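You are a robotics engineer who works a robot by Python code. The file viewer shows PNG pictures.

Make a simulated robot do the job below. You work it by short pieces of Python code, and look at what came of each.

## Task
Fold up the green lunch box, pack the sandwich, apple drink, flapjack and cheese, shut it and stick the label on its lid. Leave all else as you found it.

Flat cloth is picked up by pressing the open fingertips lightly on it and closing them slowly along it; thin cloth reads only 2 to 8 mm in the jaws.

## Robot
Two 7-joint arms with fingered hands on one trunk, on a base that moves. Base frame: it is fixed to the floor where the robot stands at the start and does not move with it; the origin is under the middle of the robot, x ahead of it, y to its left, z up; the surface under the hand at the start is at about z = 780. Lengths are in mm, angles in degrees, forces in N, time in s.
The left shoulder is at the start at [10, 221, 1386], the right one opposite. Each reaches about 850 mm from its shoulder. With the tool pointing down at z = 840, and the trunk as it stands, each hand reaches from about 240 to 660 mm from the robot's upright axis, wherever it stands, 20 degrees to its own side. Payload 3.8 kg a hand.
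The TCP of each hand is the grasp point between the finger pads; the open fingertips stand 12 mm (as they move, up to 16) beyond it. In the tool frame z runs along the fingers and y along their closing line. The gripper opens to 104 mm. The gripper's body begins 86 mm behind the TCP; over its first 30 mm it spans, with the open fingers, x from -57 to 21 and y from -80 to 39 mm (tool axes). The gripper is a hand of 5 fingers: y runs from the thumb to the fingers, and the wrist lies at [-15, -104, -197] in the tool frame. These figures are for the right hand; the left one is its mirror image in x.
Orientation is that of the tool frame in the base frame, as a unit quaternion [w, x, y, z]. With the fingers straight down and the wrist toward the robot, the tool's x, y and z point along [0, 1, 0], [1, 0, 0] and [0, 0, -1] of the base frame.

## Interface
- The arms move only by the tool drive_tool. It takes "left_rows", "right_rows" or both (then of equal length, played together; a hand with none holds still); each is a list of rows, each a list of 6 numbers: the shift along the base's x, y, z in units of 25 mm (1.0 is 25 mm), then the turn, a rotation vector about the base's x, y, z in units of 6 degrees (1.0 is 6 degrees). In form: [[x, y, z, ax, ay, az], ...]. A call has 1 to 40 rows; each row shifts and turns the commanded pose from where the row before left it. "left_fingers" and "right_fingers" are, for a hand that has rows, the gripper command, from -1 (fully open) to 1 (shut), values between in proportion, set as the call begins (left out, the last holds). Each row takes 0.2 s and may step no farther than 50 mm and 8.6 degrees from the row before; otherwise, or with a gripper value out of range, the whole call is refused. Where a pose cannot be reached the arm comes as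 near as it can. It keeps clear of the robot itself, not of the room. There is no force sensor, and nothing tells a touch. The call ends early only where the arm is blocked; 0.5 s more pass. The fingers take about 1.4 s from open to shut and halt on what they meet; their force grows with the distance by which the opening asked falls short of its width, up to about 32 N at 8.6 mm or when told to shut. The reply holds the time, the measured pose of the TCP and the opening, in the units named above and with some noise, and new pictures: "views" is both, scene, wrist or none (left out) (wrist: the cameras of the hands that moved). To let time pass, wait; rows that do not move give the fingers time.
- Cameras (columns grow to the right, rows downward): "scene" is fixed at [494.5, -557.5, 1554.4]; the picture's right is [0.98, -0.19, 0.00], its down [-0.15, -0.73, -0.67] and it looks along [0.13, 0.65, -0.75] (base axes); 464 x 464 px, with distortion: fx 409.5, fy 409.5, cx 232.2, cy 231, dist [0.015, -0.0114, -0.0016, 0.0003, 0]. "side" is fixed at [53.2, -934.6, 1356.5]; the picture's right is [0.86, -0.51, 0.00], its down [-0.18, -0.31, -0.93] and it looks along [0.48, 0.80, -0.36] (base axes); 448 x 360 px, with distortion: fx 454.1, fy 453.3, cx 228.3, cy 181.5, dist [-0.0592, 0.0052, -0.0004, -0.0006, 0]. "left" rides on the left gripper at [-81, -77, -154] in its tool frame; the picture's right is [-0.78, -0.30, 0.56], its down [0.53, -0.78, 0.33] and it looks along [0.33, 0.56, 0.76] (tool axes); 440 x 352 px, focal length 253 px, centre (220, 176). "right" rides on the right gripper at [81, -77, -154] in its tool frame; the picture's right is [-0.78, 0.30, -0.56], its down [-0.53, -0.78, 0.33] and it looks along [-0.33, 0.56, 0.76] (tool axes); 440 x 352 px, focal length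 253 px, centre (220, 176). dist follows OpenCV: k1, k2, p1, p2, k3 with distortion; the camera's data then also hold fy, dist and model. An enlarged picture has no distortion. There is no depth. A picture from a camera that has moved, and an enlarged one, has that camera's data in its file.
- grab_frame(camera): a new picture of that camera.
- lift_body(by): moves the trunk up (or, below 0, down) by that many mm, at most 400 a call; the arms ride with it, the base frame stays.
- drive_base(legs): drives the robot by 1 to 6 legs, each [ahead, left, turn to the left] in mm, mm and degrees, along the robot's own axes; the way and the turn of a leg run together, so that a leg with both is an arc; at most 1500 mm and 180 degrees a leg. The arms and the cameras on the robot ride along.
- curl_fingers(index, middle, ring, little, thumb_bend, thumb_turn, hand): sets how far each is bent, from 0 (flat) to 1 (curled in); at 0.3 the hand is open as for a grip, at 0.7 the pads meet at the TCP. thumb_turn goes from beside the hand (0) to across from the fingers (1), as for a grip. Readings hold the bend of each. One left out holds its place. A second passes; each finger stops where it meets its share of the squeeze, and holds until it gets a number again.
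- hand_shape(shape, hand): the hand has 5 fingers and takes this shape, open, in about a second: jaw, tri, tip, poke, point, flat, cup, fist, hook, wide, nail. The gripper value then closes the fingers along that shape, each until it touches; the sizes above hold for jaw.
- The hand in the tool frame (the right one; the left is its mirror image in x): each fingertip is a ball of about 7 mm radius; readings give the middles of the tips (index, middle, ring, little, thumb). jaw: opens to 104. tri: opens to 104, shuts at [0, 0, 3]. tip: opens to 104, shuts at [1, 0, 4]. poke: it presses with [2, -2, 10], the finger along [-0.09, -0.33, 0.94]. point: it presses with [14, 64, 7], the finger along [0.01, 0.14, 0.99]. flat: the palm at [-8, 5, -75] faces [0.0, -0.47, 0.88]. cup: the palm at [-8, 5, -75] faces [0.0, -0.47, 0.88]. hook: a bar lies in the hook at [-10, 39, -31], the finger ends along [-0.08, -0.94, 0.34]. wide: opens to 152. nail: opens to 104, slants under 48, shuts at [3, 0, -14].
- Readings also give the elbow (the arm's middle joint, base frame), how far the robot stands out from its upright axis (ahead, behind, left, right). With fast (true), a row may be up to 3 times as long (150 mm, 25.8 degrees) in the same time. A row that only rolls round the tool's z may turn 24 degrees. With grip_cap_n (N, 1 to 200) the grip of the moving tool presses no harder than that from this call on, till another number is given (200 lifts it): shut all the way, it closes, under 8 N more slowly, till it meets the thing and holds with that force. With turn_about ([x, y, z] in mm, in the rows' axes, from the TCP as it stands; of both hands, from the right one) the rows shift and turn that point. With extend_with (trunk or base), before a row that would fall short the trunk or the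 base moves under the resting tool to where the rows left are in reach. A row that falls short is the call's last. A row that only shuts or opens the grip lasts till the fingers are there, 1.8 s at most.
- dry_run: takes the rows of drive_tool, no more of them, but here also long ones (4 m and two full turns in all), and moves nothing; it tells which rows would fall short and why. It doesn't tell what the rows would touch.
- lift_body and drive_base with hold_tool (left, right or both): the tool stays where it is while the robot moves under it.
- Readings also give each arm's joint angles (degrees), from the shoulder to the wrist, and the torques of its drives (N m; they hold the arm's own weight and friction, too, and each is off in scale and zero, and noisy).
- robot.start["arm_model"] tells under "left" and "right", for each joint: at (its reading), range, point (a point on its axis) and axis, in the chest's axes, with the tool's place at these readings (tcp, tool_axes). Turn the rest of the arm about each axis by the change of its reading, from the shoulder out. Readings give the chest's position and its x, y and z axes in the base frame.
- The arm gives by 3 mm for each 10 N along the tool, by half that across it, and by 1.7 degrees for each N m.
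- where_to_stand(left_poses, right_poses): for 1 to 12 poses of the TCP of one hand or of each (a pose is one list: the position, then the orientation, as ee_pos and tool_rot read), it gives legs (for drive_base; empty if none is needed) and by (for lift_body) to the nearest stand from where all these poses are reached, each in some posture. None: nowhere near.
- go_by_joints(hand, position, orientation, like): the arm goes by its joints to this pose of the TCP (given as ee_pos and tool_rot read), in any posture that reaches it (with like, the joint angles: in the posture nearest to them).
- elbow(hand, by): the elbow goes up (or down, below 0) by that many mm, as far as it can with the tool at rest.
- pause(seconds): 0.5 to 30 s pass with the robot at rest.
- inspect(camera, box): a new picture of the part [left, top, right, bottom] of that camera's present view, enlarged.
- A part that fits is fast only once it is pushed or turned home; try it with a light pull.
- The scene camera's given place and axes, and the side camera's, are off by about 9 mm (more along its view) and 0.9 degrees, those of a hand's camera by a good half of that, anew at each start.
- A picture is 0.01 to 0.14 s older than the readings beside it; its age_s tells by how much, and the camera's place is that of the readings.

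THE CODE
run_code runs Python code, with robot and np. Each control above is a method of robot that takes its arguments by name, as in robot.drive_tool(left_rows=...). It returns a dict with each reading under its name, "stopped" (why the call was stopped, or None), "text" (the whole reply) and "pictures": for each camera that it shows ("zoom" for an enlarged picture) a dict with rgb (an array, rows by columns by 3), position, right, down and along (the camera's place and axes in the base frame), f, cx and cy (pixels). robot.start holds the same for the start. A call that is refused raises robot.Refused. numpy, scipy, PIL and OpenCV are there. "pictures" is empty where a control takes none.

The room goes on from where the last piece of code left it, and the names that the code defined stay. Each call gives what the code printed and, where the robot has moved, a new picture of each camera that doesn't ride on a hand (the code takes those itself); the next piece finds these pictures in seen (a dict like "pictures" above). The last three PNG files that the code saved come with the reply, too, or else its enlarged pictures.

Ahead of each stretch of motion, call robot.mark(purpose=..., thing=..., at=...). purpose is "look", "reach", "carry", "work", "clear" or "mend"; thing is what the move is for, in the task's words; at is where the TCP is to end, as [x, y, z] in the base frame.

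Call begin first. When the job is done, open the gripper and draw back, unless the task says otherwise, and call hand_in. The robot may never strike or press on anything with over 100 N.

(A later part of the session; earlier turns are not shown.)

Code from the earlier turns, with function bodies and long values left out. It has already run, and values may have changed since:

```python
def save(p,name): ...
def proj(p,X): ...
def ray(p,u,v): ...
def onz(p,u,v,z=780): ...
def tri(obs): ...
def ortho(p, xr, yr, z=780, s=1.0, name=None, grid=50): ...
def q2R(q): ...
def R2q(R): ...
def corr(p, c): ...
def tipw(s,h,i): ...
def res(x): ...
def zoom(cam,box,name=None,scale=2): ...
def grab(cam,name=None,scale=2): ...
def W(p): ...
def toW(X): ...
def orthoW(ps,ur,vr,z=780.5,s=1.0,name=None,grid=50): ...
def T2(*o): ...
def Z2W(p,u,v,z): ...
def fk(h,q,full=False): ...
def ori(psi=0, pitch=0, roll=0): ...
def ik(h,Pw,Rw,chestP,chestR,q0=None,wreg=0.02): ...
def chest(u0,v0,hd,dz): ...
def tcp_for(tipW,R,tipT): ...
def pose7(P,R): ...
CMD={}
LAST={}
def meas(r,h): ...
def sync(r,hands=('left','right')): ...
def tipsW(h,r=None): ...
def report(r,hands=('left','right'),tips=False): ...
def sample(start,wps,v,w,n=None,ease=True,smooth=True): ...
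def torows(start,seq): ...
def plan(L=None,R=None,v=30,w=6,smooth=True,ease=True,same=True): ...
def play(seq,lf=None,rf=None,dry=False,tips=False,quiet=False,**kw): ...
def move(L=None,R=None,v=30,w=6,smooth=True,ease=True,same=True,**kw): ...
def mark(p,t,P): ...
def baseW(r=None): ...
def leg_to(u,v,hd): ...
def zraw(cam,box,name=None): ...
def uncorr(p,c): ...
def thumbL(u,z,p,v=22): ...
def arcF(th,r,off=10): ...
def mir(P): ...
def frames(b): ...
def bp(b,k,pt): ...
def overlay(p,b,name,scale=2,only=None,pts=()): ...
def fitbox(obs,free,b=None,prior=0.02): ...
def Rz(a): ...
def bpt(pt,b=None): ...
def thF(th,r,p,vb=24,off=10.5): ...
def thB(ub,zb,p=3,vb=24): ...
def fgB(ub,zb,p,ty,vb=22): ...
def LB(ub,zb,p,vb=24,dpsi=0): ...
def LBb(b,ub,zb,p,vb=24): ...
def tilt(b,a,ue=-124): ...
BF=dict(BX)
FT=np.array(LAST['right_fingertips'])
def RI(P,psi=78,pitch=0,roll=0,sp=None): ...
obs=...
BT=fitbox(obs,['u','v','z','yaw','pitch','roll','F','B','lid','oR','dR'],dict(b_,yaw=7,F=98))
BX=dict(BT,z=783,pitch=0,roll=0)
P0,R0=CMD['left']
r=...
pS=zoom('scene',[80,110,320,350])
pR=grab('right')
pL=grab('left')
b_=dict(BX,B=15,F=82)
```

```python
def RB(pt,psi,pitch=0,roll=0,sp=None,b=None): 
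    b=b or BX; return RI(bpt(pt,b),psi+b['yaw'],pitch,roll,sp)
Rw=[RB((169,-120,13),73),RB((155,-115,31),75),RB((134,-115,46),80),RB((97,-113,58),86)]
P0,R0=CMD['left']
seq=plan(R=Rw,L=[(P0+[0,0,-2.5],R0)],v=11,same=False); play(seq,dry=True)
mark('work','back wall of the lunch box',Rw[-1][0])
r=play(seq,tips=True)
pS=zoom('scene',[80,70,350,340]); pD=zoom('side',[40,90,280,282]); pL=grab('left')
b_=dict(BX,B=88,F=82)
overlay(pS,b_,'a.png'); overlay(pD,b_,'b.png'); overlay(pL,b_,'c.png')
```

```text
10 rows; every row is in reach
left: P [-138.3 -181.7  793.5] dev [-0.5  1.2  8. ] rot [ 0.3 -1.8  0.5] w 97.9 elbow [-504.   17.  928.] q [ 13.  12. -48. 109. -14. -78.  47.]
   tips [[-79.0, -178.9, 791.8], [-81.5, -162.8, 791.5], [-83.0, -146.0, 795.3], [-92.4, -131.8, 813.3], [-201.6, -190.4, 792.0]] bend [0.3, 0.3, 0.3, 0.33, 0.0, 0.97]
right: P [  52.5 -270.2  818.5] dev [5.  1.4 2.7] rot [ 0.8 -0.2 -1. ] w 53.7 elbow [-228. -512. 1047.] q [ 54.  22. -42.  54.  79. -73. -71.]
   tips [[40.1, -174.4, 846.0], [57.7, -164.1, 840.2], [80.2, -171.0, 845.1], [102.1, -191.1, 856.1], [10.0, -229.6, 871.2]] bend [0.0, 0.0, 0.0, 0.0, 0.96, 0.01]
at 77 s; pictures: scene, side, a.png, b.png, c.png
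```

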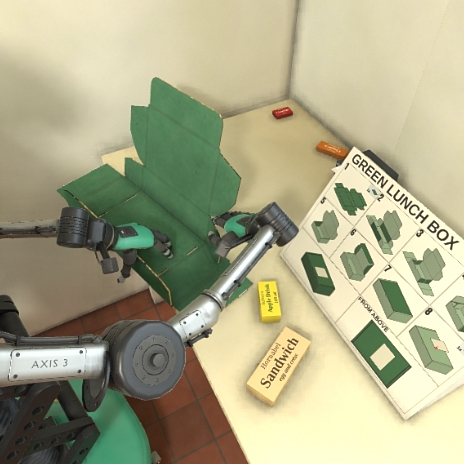

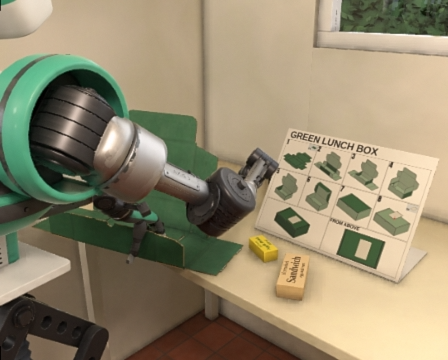

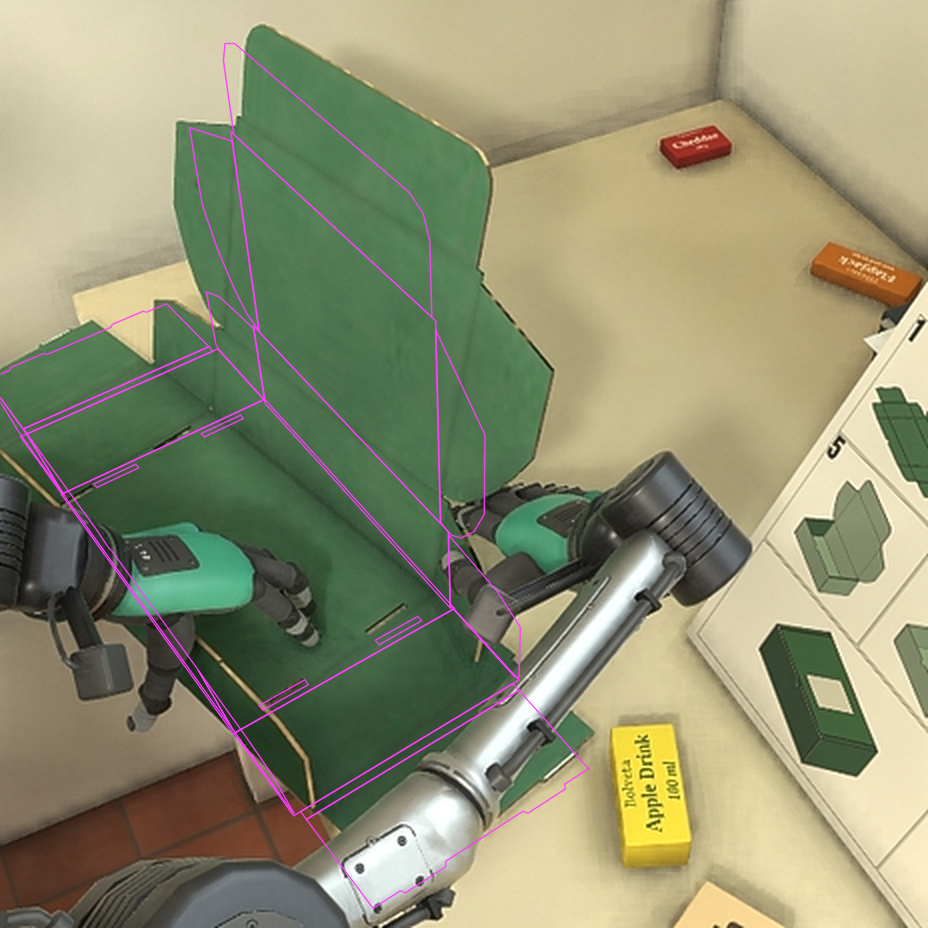

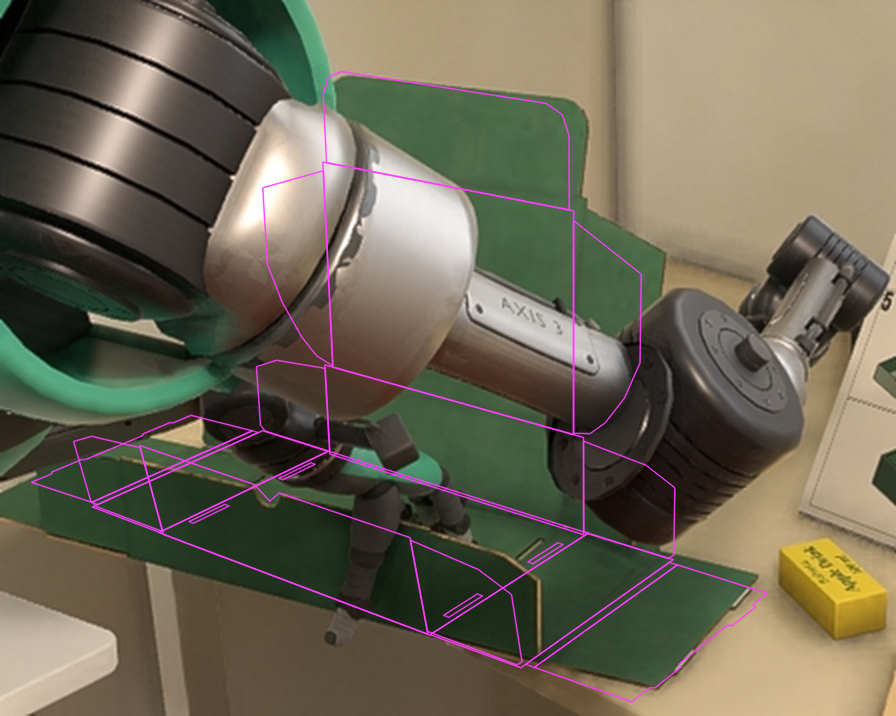

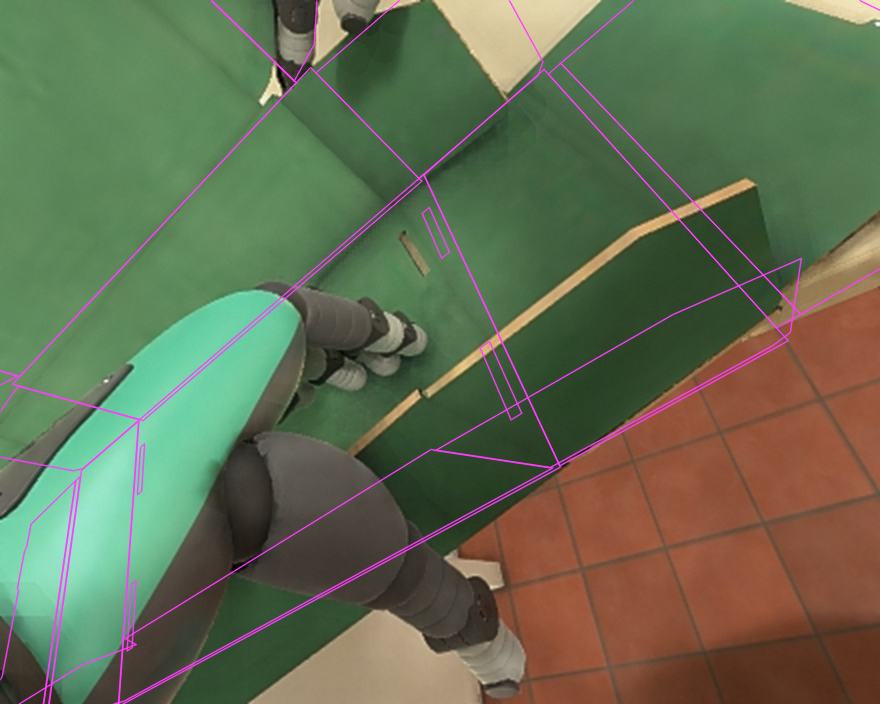

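```python
pR=grab('right')
obs=[(pS,'floor',(88.3,131.3),212,408),(pS,'floor',(63,-127),406,606),(pS,'floor',(28,-127),367,634),(pS,'floor',(63,127),190,427),(pS,'floor',(28,127),156,448),(pS,'iL',(81,294),93,321),(pS,'iR',(81,-294),592,735),
(pS,'dL',(304,191),178,122),(pS,'lid',(335,122),238,117),(pS,'lid',(335,-122),481,270),(pS,'dR',(304,-191),551,371),(pS,'F',(-165,-131),224,662),(pL,'F',(-165,-131),421,392),(pL,'floor',(63,-127),402,234),(pL,'floor',(28,-127),426,273),(pL,'lid',(167,-123),262,102),(pD,'iR',(-81,-294),654,686),(pD,'iR',(81,-294),756,577),(pD,'dR',(304,-191),665,252),(pS,'eBL',(147,212),157,301)]
BT=fitbox(obs,['u','v','z','yaw','pitch','roll','F','B','lid','dR'],dict(b_,yaw=16,F=105,B=78))
overlay(pS,BT,'a.png'); overlay(pR,BT,'b.png'); overlay(zoom('scene',[195,195,275,275]),BT,'c.png')
def tipsB(h,b): return (tipsW(h)-[b['u'],b['v'],783])@Rz(b['yaw'])
print(tipsB('right',BT));print(tipsB('left',BT)); print(LAST['right_joint torques'],LAST['right_fingertips'])
```

```text
{'u': -104.9, 'v': -74.3, 'z': 782.8, 'yaw': 16.2, 'pitch': -0.1, 'roll': -0.0, 'F': 93.9, 'B': 73.7, 'lid': 0.9, 'dR': 0.4} res [ 1.5  0.4 -1.8 -0.2 -1.3 -0.3  0.7 -0.2 -1.7  0.7  0.8  1.   0.7 -2.4  0.2 -1.1  0.1 -0.4  0.1  2.2  0.3  0.4 -1.3 -0.9  0.8 -1.2  0.6 -0.1  1.1  0.2  0.8
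  0.6  0.1  0.7  0.8 -2.4 -0.3  1.  -0.6 -1.7]
[[ 111.3 -136.6   63. ]
 [ 131.1 -131.6   57.2]
 [ 150.7 -144.5   62.1]
 [ 166.2 -169.9   73.1]
 [  67.  -181.2   88.2]]
[[  -4.3 -107.7    8.8]
 [  -2.3  -91.5    8.5]
 [   1.1  -75.    12.3]
 [  -4.1  -58.7   30.3]
 [-125.3  -84.5    9. ]]
[12.85, -2.54, 1.93, 5.37, 0.99, -1.21, -0.33] [[6.8, 96.7, -26.2], [-11.4, 105.9, -20.2], [-33.4, 97.8, -25.1], [-54.2, 76.6, -36.3], [39.9, 43.7, -52.3]]
at 78 s; pictures: a.png, b.png, c.png
```

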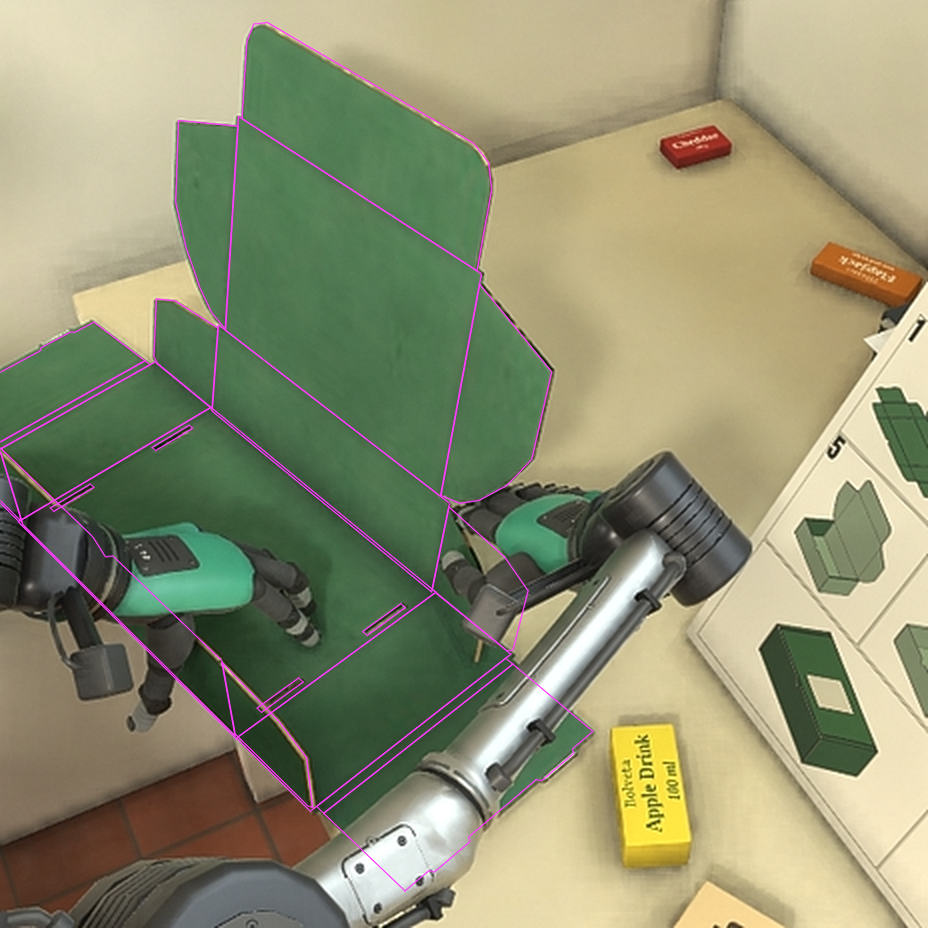

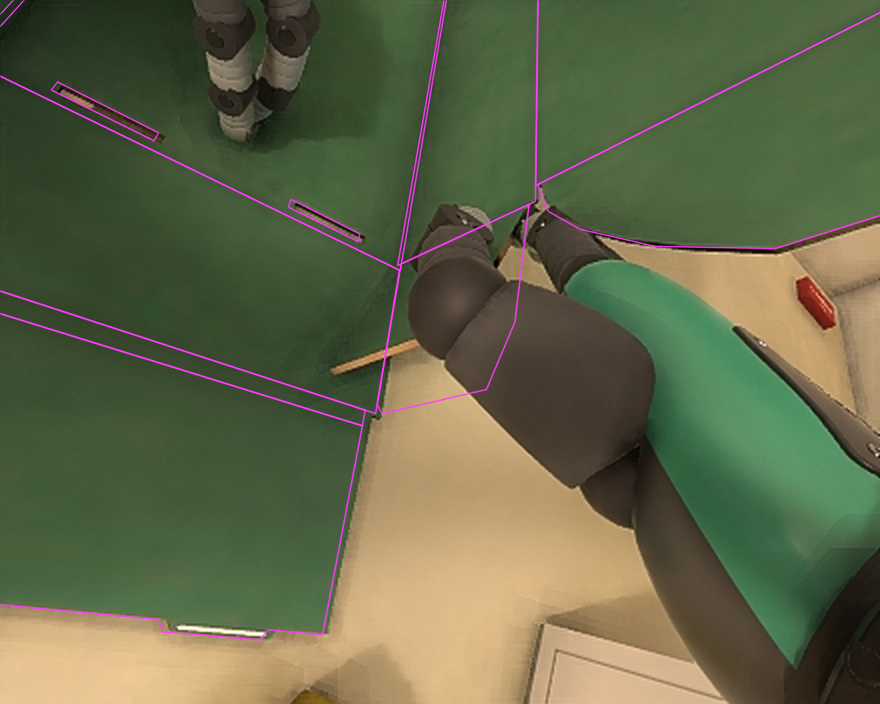

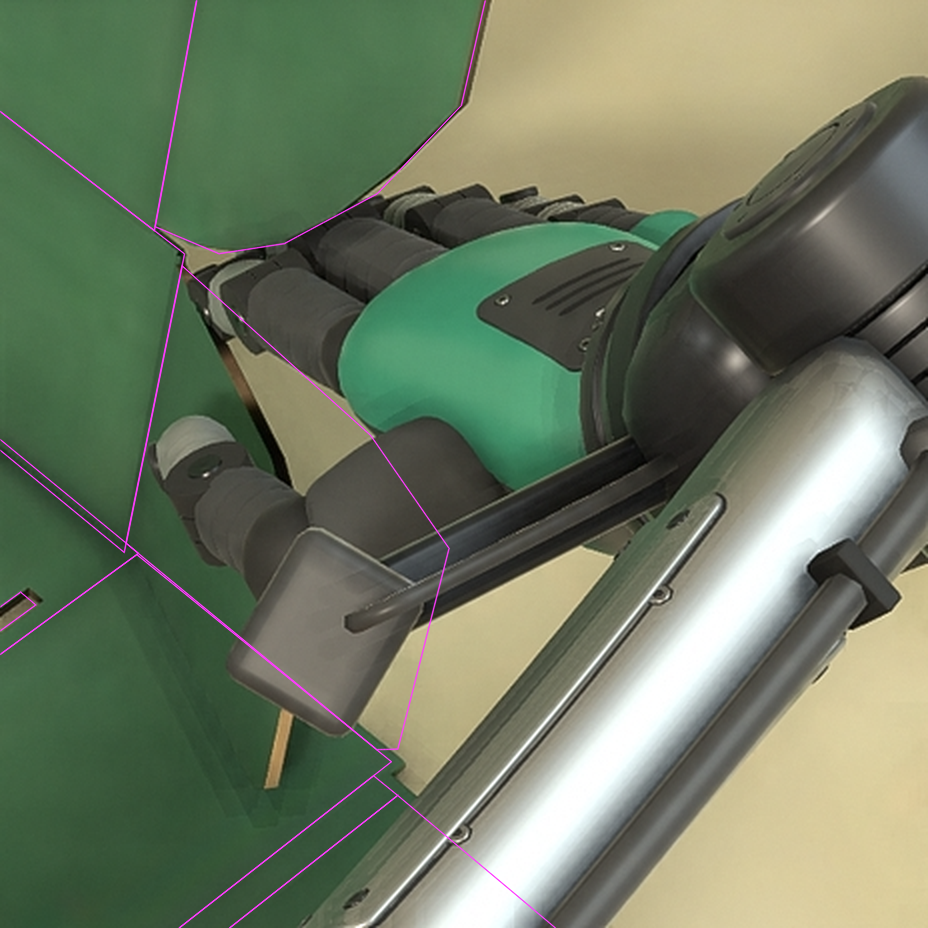

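```python
BX=dict(BT,z=783,pitch=0,roll=0)
piv=np.array([-80.,-170.])
def turned(b,yaw,piv):
    d=Rz(yaw-b['yaw'])[:2,:2]@(np.array([b['u'],b['v']])-piv)+piv; return dict(b,u=d[0],v=d[1],yaw=yaw)
Pc,Rc_=CMD['right']; tipc=Pc+Rc_@FT[0]
print('cmd tip in box',(tipc-[BX['u'],BX['v'],782.5])@Rz(BX['yaw']))
def arcB(th,r,h,vb):
    t=np.radians(th); return (87.5+r*np.cos(t)+h*np.sin(t),vb,-1.5+r*np.sin(t)-h*np.cos(t))
b1=turned(BX,9,piv); b2=turned(BX,2,piv)
Rw=[RB(arcB(83,65,-3,-136),86,b=b1),RB(arcB(95,64,-2,-134),95,b=b2)]
seq=plan(R=Rw,v=8); play(seq,dry=True)
mark('work','back wall of the lunch box',Rw[-1][0])
r=play(seq,tips=True)
pS=zoom('scene',[80,70,350,340]); pR=grab('right'); pL=grab('left')
b_=dict(b2,B=95,F=88)
overlay(pS,b_,'a.png'); overlay(pR,b_,'b.png'); overlay(pL,b_,'c.png')
```

```text
cmd tip in box [  99.2 -134.6   58. ]
6 rows; every row is in reach
right: P [  32.6 -293.   821.5] dev [4.6 4.  1.6] rot [-0.  -0.2 -0.8] w 54.3 elbow [-236. -543. 1040.] q [ 50.  27. -41.  62.  80. -76. -71.]
   tips [[17.1, -197.0, 848.3], [32.4, -186.4, 841.7], [55.1, -192.1, 846.7], [78.1, -210.9, 857.9], [-12.7, -253.8, 874.1]] bend [0.0, 0.0, 0.0, 0.0, 0.97, 0.0]
at 79 s; pictures: scene, side, a.png, b.png, c.png
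```

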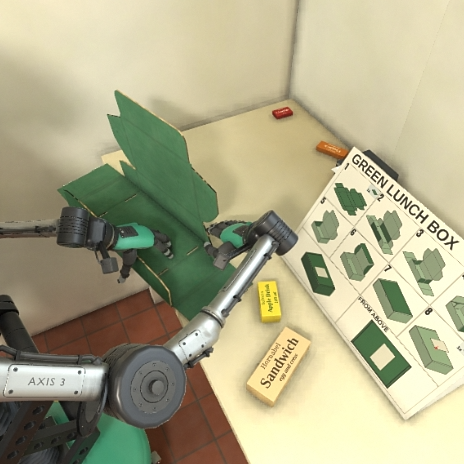

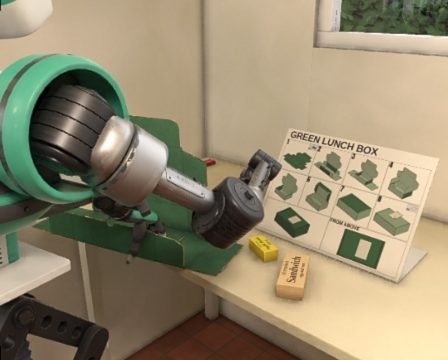

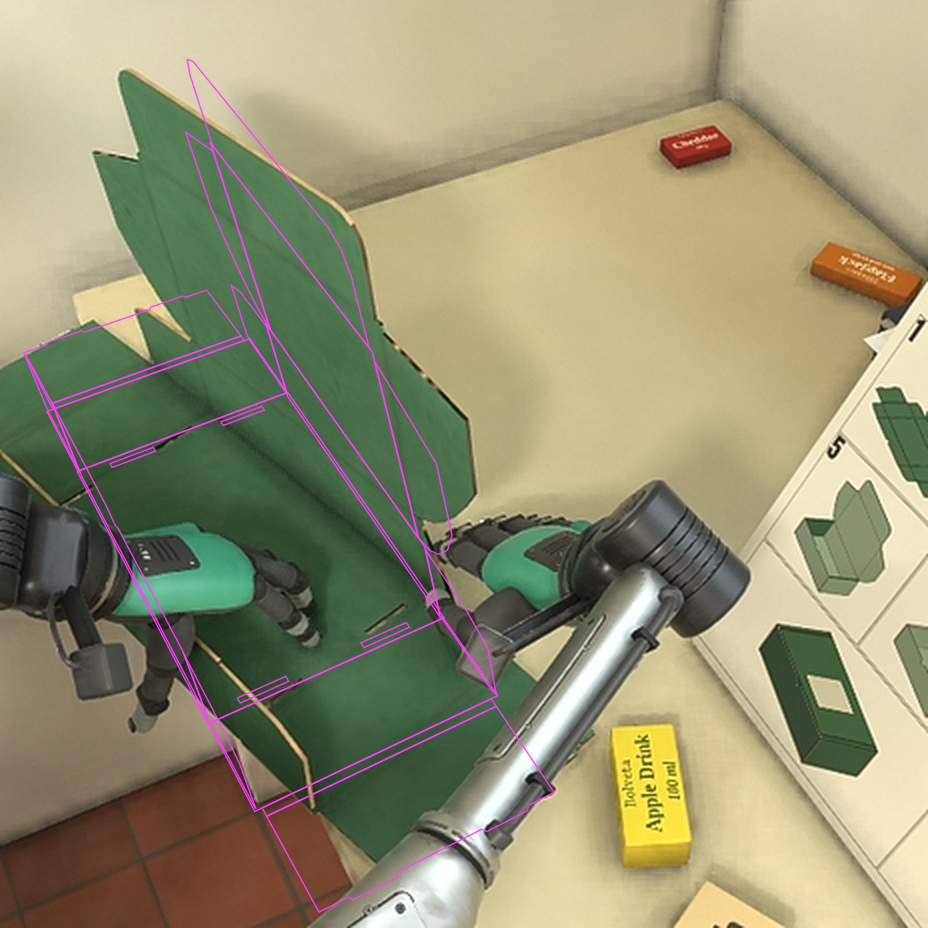

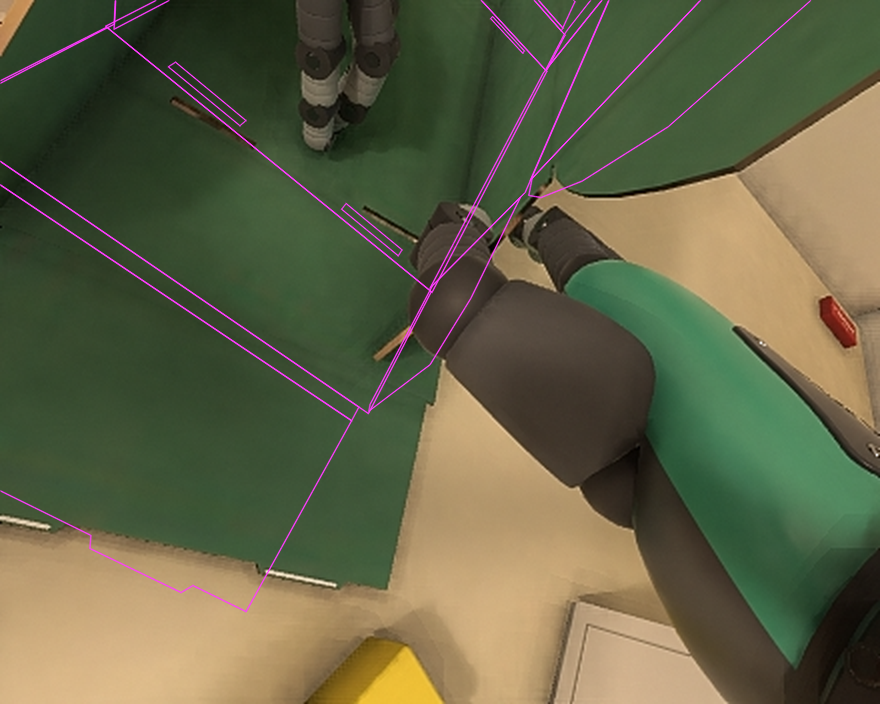

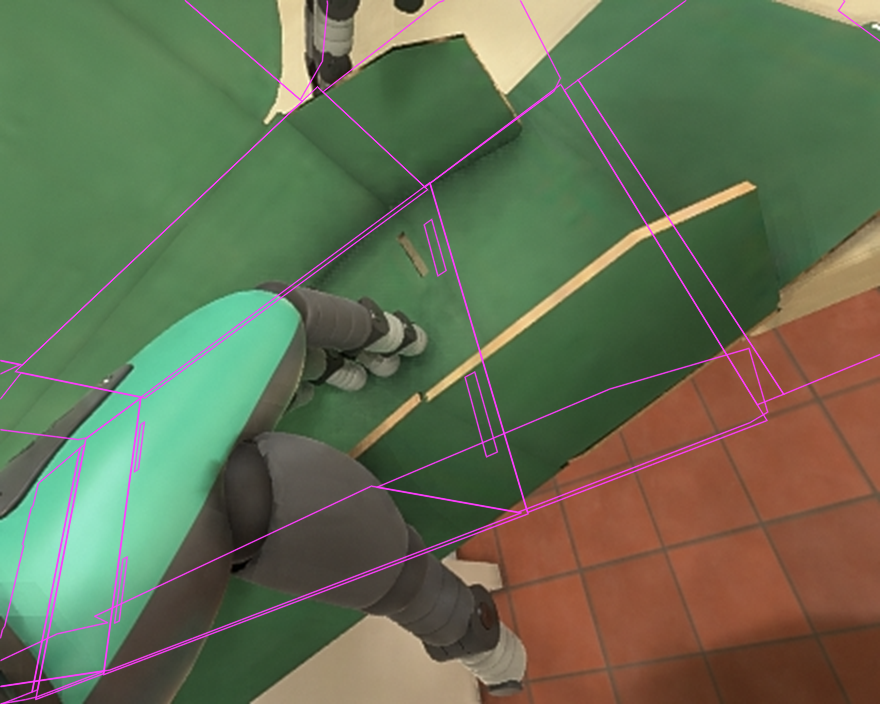

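```python
Rw=[RB(arcB(92,63,0,-138),83),RB(arcB(94,61,0,-117),86),RB(arcB(108,61,-2,-114),89),RB(arcB(120,62,-2,-114),90)]
seq=plan(R=Rw,v=9); play(seq,dry=True)
mark('work','back wall of the lunch box',Rw[-1][0])
r=play(seq,tips=True)
pS=zoom('scene',[50,70,320,340]); pR=grab('right'); pL=grab('left')
b_=dict(BX,B=120,F=92)
overlay(pS,b_,'a.png'); overlay(pR,b_,'b.png'); overlay(pL,b_,'c.png'); print(tipsB('right',BX))
```

```text
10 rows; every row is in reach
right: P [  22.7 -256.6  811.9] dev [4.3 1.5 2.9] rot [ 1.   0.1 -1.8] w 55.1 elbow [-227. -502. 1042.] q [ 53.  20. -43.  54.  80. -78. -79.]
   tips [[-2.7, -165.3, 838.3], [8.2, -151.0, 833.6], [30.9, -154.0, 838.8], [56.3, -169.6, 849.7], [-27.4, -225.2, 865.4]] bend [0.01, 0.0, 0.0, 0.0, 0.97, 0.01]
[[  72.8 -115.9   55.3]
 [  87.2 -105.2   50.6]
 [ 108.1 -114.4   55.8]
 [ 128.2 -136.5   66.7]
 [  32.3 -166.5   82.4]]
at 82 s; pictures: scene, side, a.png, b.png, c.png
```

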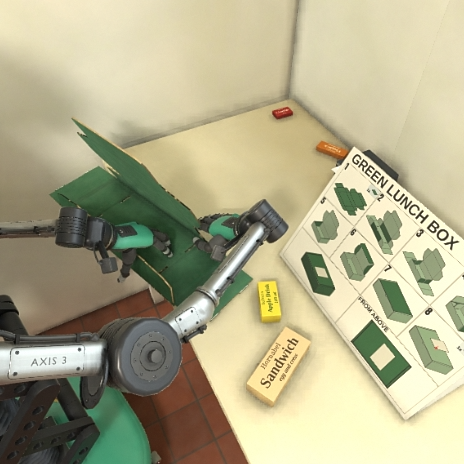

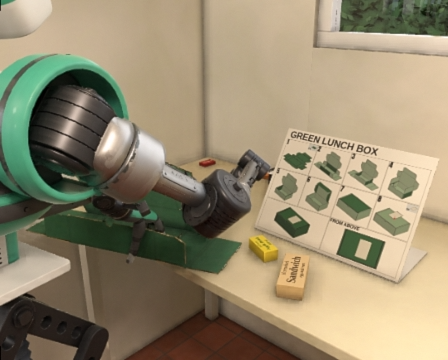

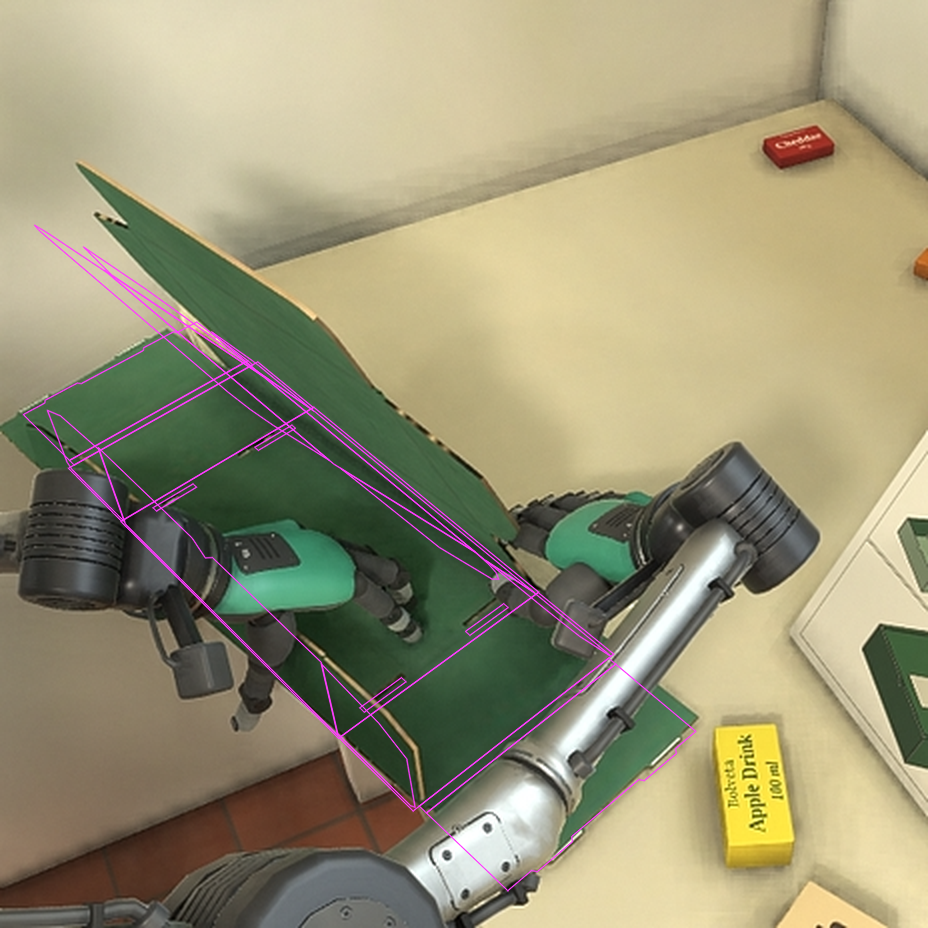

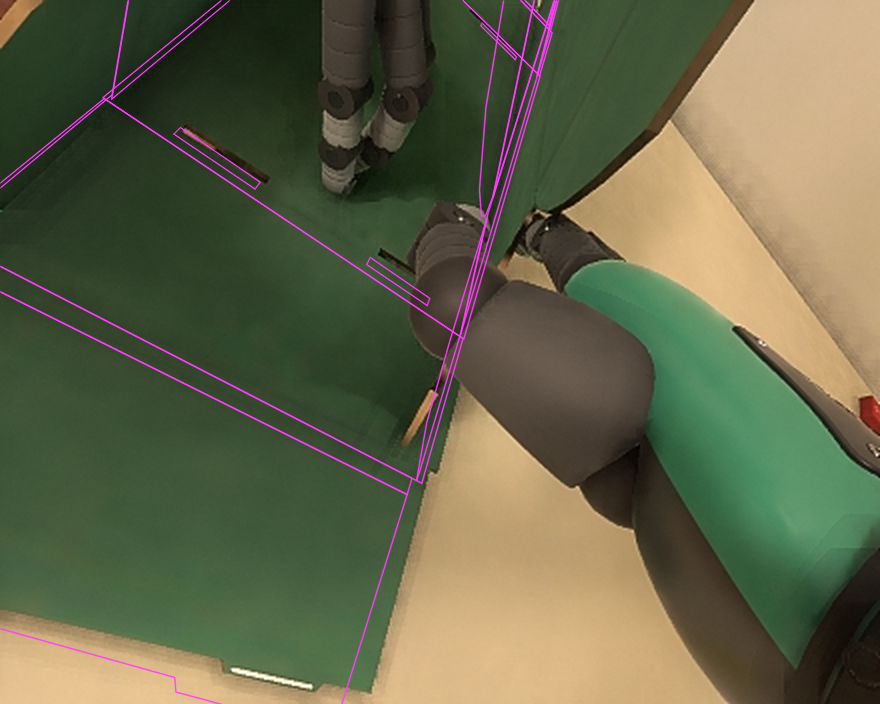

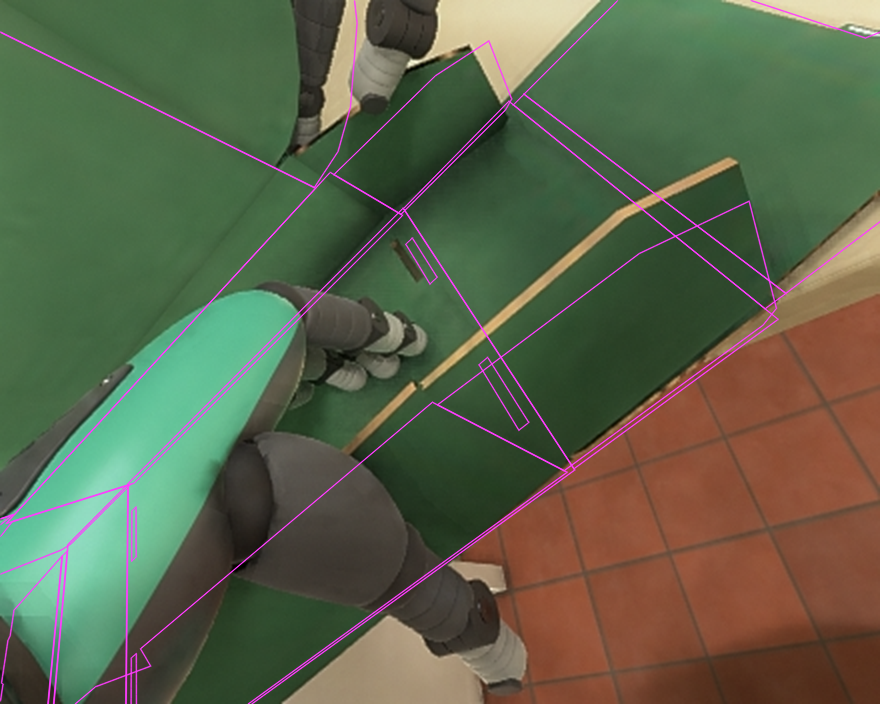

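```python
obs=[(pS,'iL',(-81,294),0,428),(pS,'iL',(81,294),171,329),(pS,'iR',(81,-294),697,718),(pS,'dL',(304,191),96,213),(pS,'T',(402,112),78,163),(pS,'T',(402,-112),317,318),(pL,'F',(-165,-131),415,384),(pL,'floor',(63,-127),393,241),(pL,'floor',(28,-127),420,280),(pL,'lid',(167,-123),277,165),(pL,'iR',(81,-294),None,None),
(pR,'iR',(81,-294),372,692),(pR,'floor',(-63,-127),183,127),(pR,'floor',(-28,-127),267,180),(pR,'floor',(28,-127),380,252),(pR,'dR',(304,-191),748,0),(pR,'dR',(240,-191),648,131),(pL,'eBR',(147,-212),469,46),(pR,'eBR',(94,-212),406,444)]
obs=[o for o in obs if o[3] is not None and o[4]!=0]
BT=fitbox(obs,['u','v','z','yaw','pitch','roll','F','B','lid','dR','eBR'],dict(b_,yaw=19,F=97,B=110))
overlay(pS,BT,'a.png'); print(tipsB('right',BT)); print(tipsB('left',BT)); print(LAST['right_joint torques'],LAST['right_fingertips'])
```

```text
{'u': -111.0, 'v': -72.6, 'z': 785.7, 'yaw': 19.2, 'pitch': 0.4, 'roll': -0.4, 'F': 93.6, 'B': 108.2, 'lid': 3.7, 'dR': 3.1, 'eBR': 11.8} res [-0.1 -0.7  0.   0.5  0.4 -4.2  1.4 -1.9 -1.2 -1.9 -1.1  1.7  0.2 -0.1  1.4  2.5  0.6  1.3  0.4  0.3  1.5  3.5 -0.2 -0.5 -0.8 -0.3 -1.2 -0.2 -0.1  0.2 -1.
  1.4 -0.9  2.6]
[[  71.8 -123.2   55.3]
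 [  86.8 -113.2   50.6]
 [ 107.2 -123.6   55.8]
 [ 126.1 -146.6   66.7]
 [  28.8 -171.6   82.4]]
[[  -4.8 -111.1   11.3]
 [  -2.7  -93.6   11.1]
 [   2.1  -78.7   14.8]
 [  -0.4  -61.    32.4]
 [-124.9  -83.6   10.8]]
[9.39, -2.93, 0.11, 5.7, 1.23, -2.39, -0.49] [[1.9, 95.2, -24.7], [-12.2, 106.3, -19.8], [-33.4, 97.8, -25.1], [-54.2, 76.6, -36.3], [40.6, 43.8, -52.8]]
at 82 s; pictures: a.png
```

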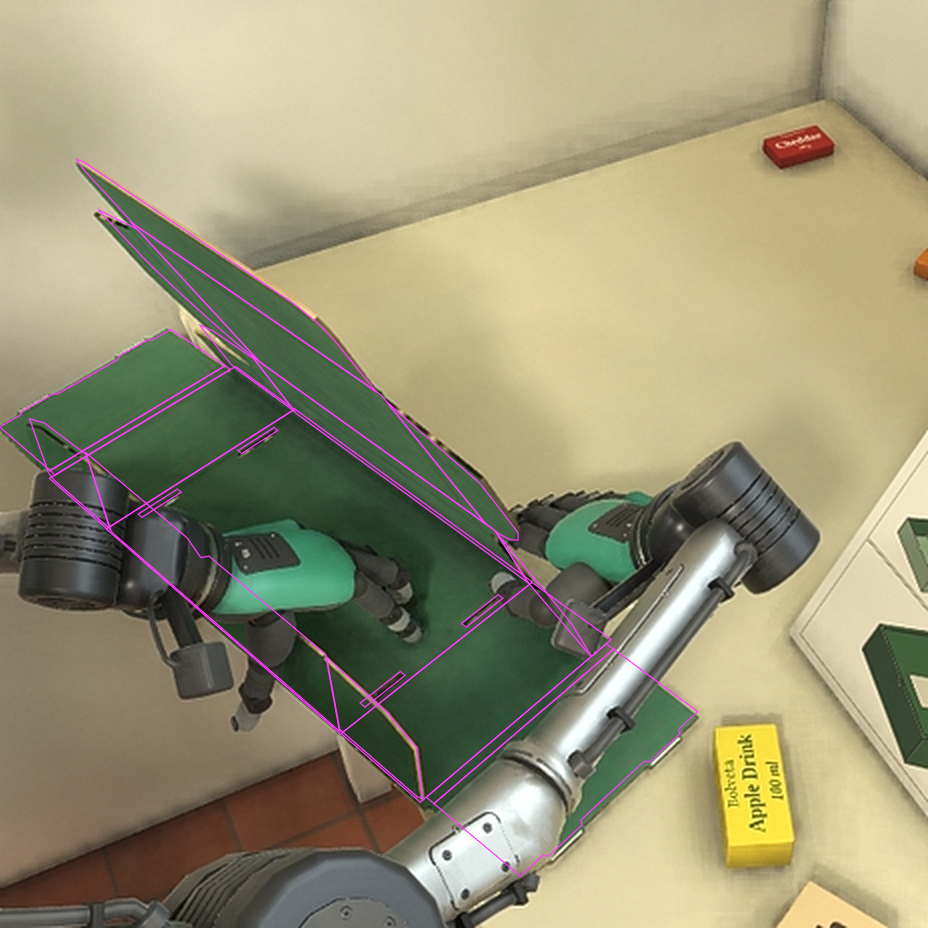

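```python
BX=dict(BT,z=783,pitch=0,roll=0)
Pc,Rc_=CMD['right']; tipc=Pc+Rc_@FT[0]
print('cmd tip in box',(tipc-[BX['u'],BX['v'],782.5])@Rz(BX['yaw']))
Rw=[RB(arcB(120,62,-7,-121),87),RB(arcB(133,63,-5,-121),87)]
seq=plan(R=Rw,v=7)
r=play(seq,tips=True); print(LAST['right_joint torques'])
pS=zoom('scene',[30,70,300,340]); pR=grab('right'); pL=grab('left')
b_=dict(BX,B=132,lid=0,eBR=0)
overlay(pS,b_,'a.png'); overlay(pR,b_,'b.png'); overlay(pL,b_,'c.png'); print(tipsB('right',BX))
```

```text
cmd tip in box [  53.9 -120.3   51.2]
right: P [   9.8 -259.6  799.8] dev [3.4 3.4 0.8] rot [ 0.9  0.2 -1. ] w 53.0 elbow [-239. -516. 1032.] q [ 50.  22. -43.  58.  80. -78. -78.]
   tips [[-23.2, -168.4, 827.0], [-8.0, -155.3, 821.4], [16.4, -156.9, 826.5], [42.1, -172.1, 837.4], [-41.0, -228.2, 852.7]] bend [0.0, 0.0, 0.0, 0.0, 0.98, 0.01]
[14.53, -0.17, 3.1, 5.51, 0.79, -0.65, -0.19]
[[  51.4 -119.3   44. ]
 [  70.  -111.9   38.4]
 [  92.6 -121.5   43.5]
 [ 111.9 -144.3   54.4]
 [  15.  -170.    69.7]]
at 86 s; pictures: scene, side, a.png, b.png, c.png
```

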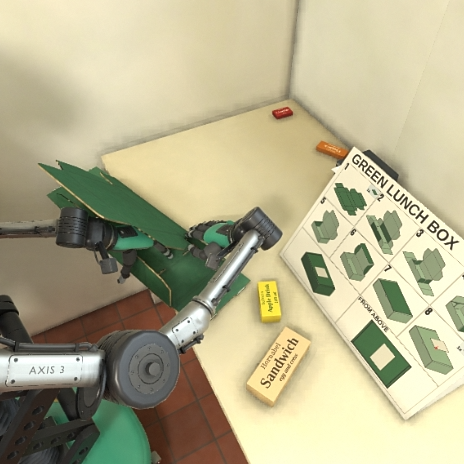

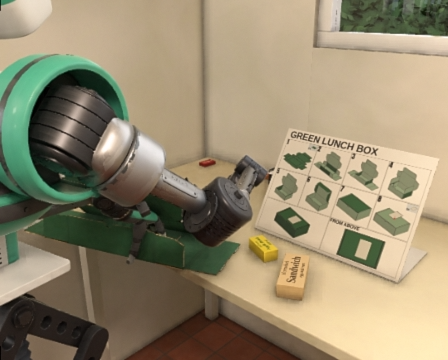

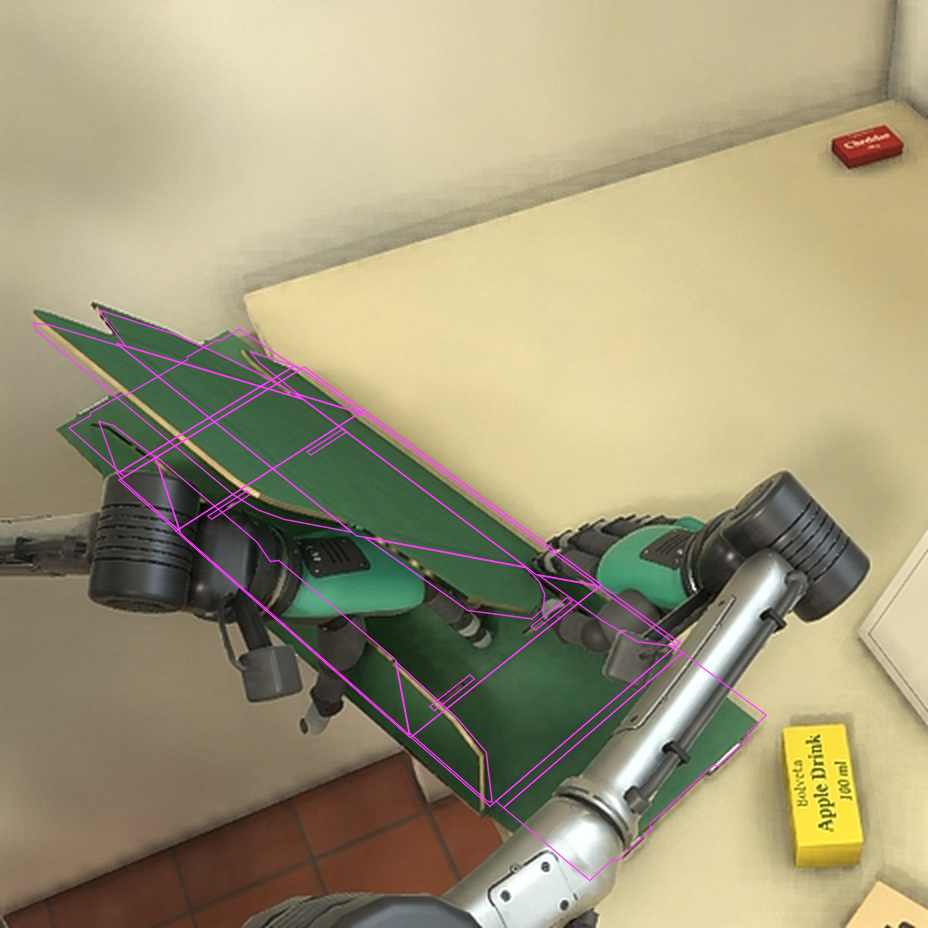

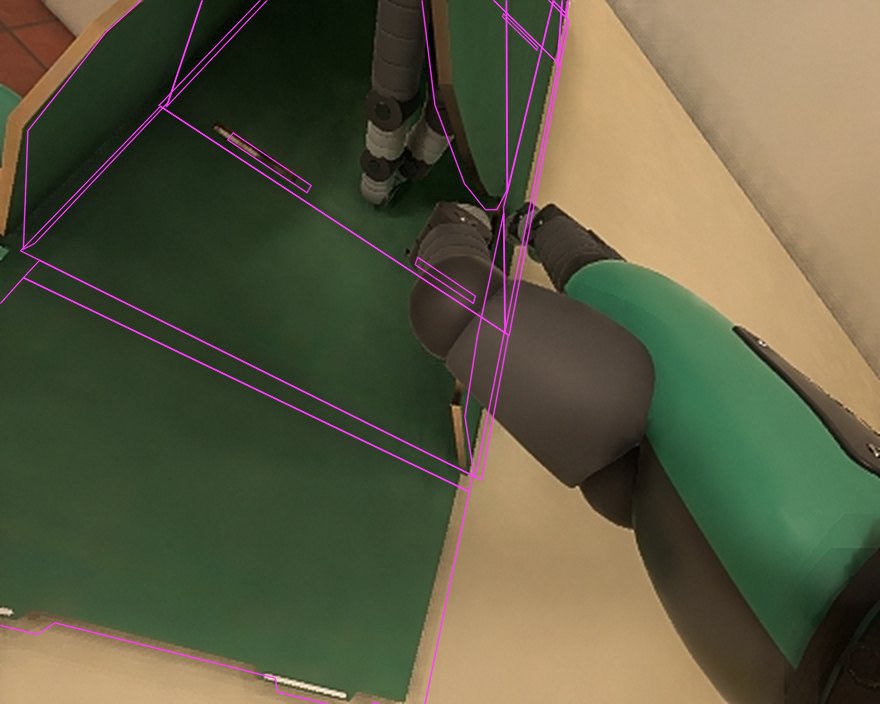

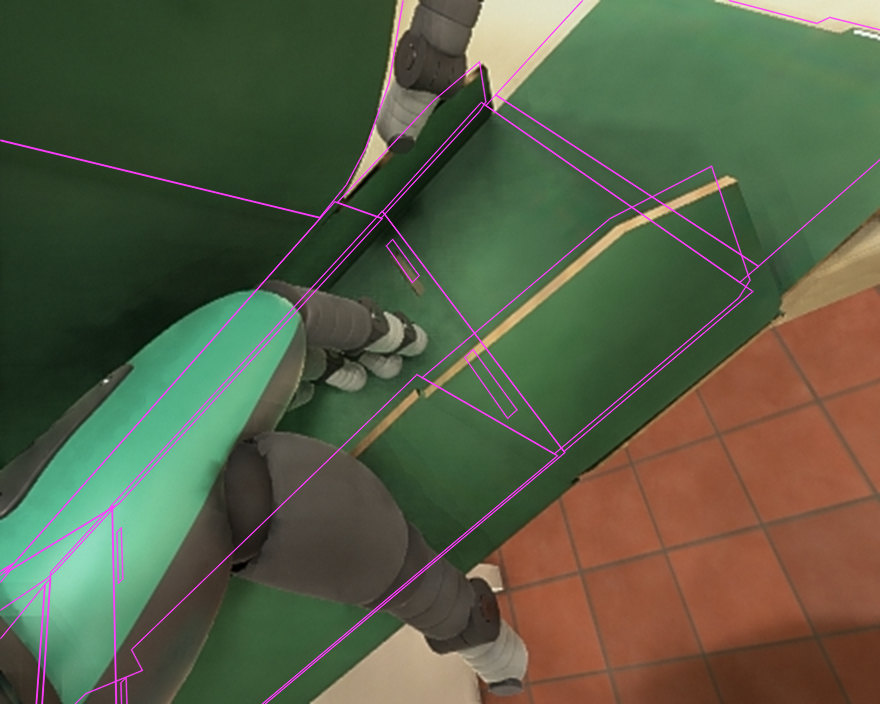

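```python
obs=[(pS,'iL',(-81,294),57,431),(pS,'iL',(81,294),226,332),(pS,'dL',(304,191),93,304),(pS,'T',(402,112),35,313),(pS,'T',(402,-112),258,494),(pL,'F',(-165,-131),419,391),(pL,'floor',(28,-127),423,293),(pL,'floor',(-88.3,-131.3),579,480),
(pR,'iR',(81,-294),406,698),(pR,'floor',(-63,-127),216,125),(pR,'dR',(240,-191),447,88),(pL,'eBR',(147,-212),483,63),(pL,'eBR',(94,-212),495,110)]
BT=fitbox(obs,['u','v','yaw','F','B','lid','eBR'],dict(b_,B=128))
BX=dict(BT)
Rw=[RB(arcB(142,60,-4,-119),87)]
r=move(R=Rw,v=5,tips=True); print(LAST['right_joint torques'])
pS=zoom('scene',[30,70,300,340]); pR=grab('right'); pL=grab('left')
b_=dict(BX,B=140,lid=-5,eBR=0)
overlay(pS,b_,'a.png'); overlay(pR,b_,'b.png'); overlay(pL,b_,'c.png'); print(tipsB('right',BX))
```

```text
{'u': -119.1, 'v': -74.3, 'yaw': 19.5, 'F': 96.1, 'B': 127.6, 'lid': 2.6, 'eBR': 1.6} res [ 0.4  2.5  2.4  1.9 -0.3 -1.  -3.2 -1.7 -0.1  0.7  1.  -0.5 -1.3 -1.7 -2.3 -0.6  0.4  2.4 -1.2 -0.6  0.3 -1.8 -0.7  0.9 -1.2  0.7]
right: P [   0.3 -260.3  793.6] dev [4.7 2.9 3.5] rot [ 1.1  0.1 -0.9] w 53.8 elbow [-239. -520. 1027.] q [ 48.  23. -43.  60.  80. -77. -78.]
   tips [[-29.6, -168.3, 822.7], [-18.2, -156.2, 815.6], [6.3, -157.7, 820.8], [32.0, -172.7, 831.6], [-49.5, -229.5, 847.1]] bend [0.0, 0.0, 0.0, 0.0, 0.97, 0.01]
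[8.82, -2.49, 0.62, 4.8, 0.69, -1.53, -0.37]
[[  53.  -118.4   39.7]
 [  67.8 -110.9   32.6]
 [  90.4 -120.5   37.8]
 [ 109.6 -143.3   48.6]
 [  13.8 -169.6   64.1]]
at 87 s; pictures: scene, side, a.png, b.png, c.png
```

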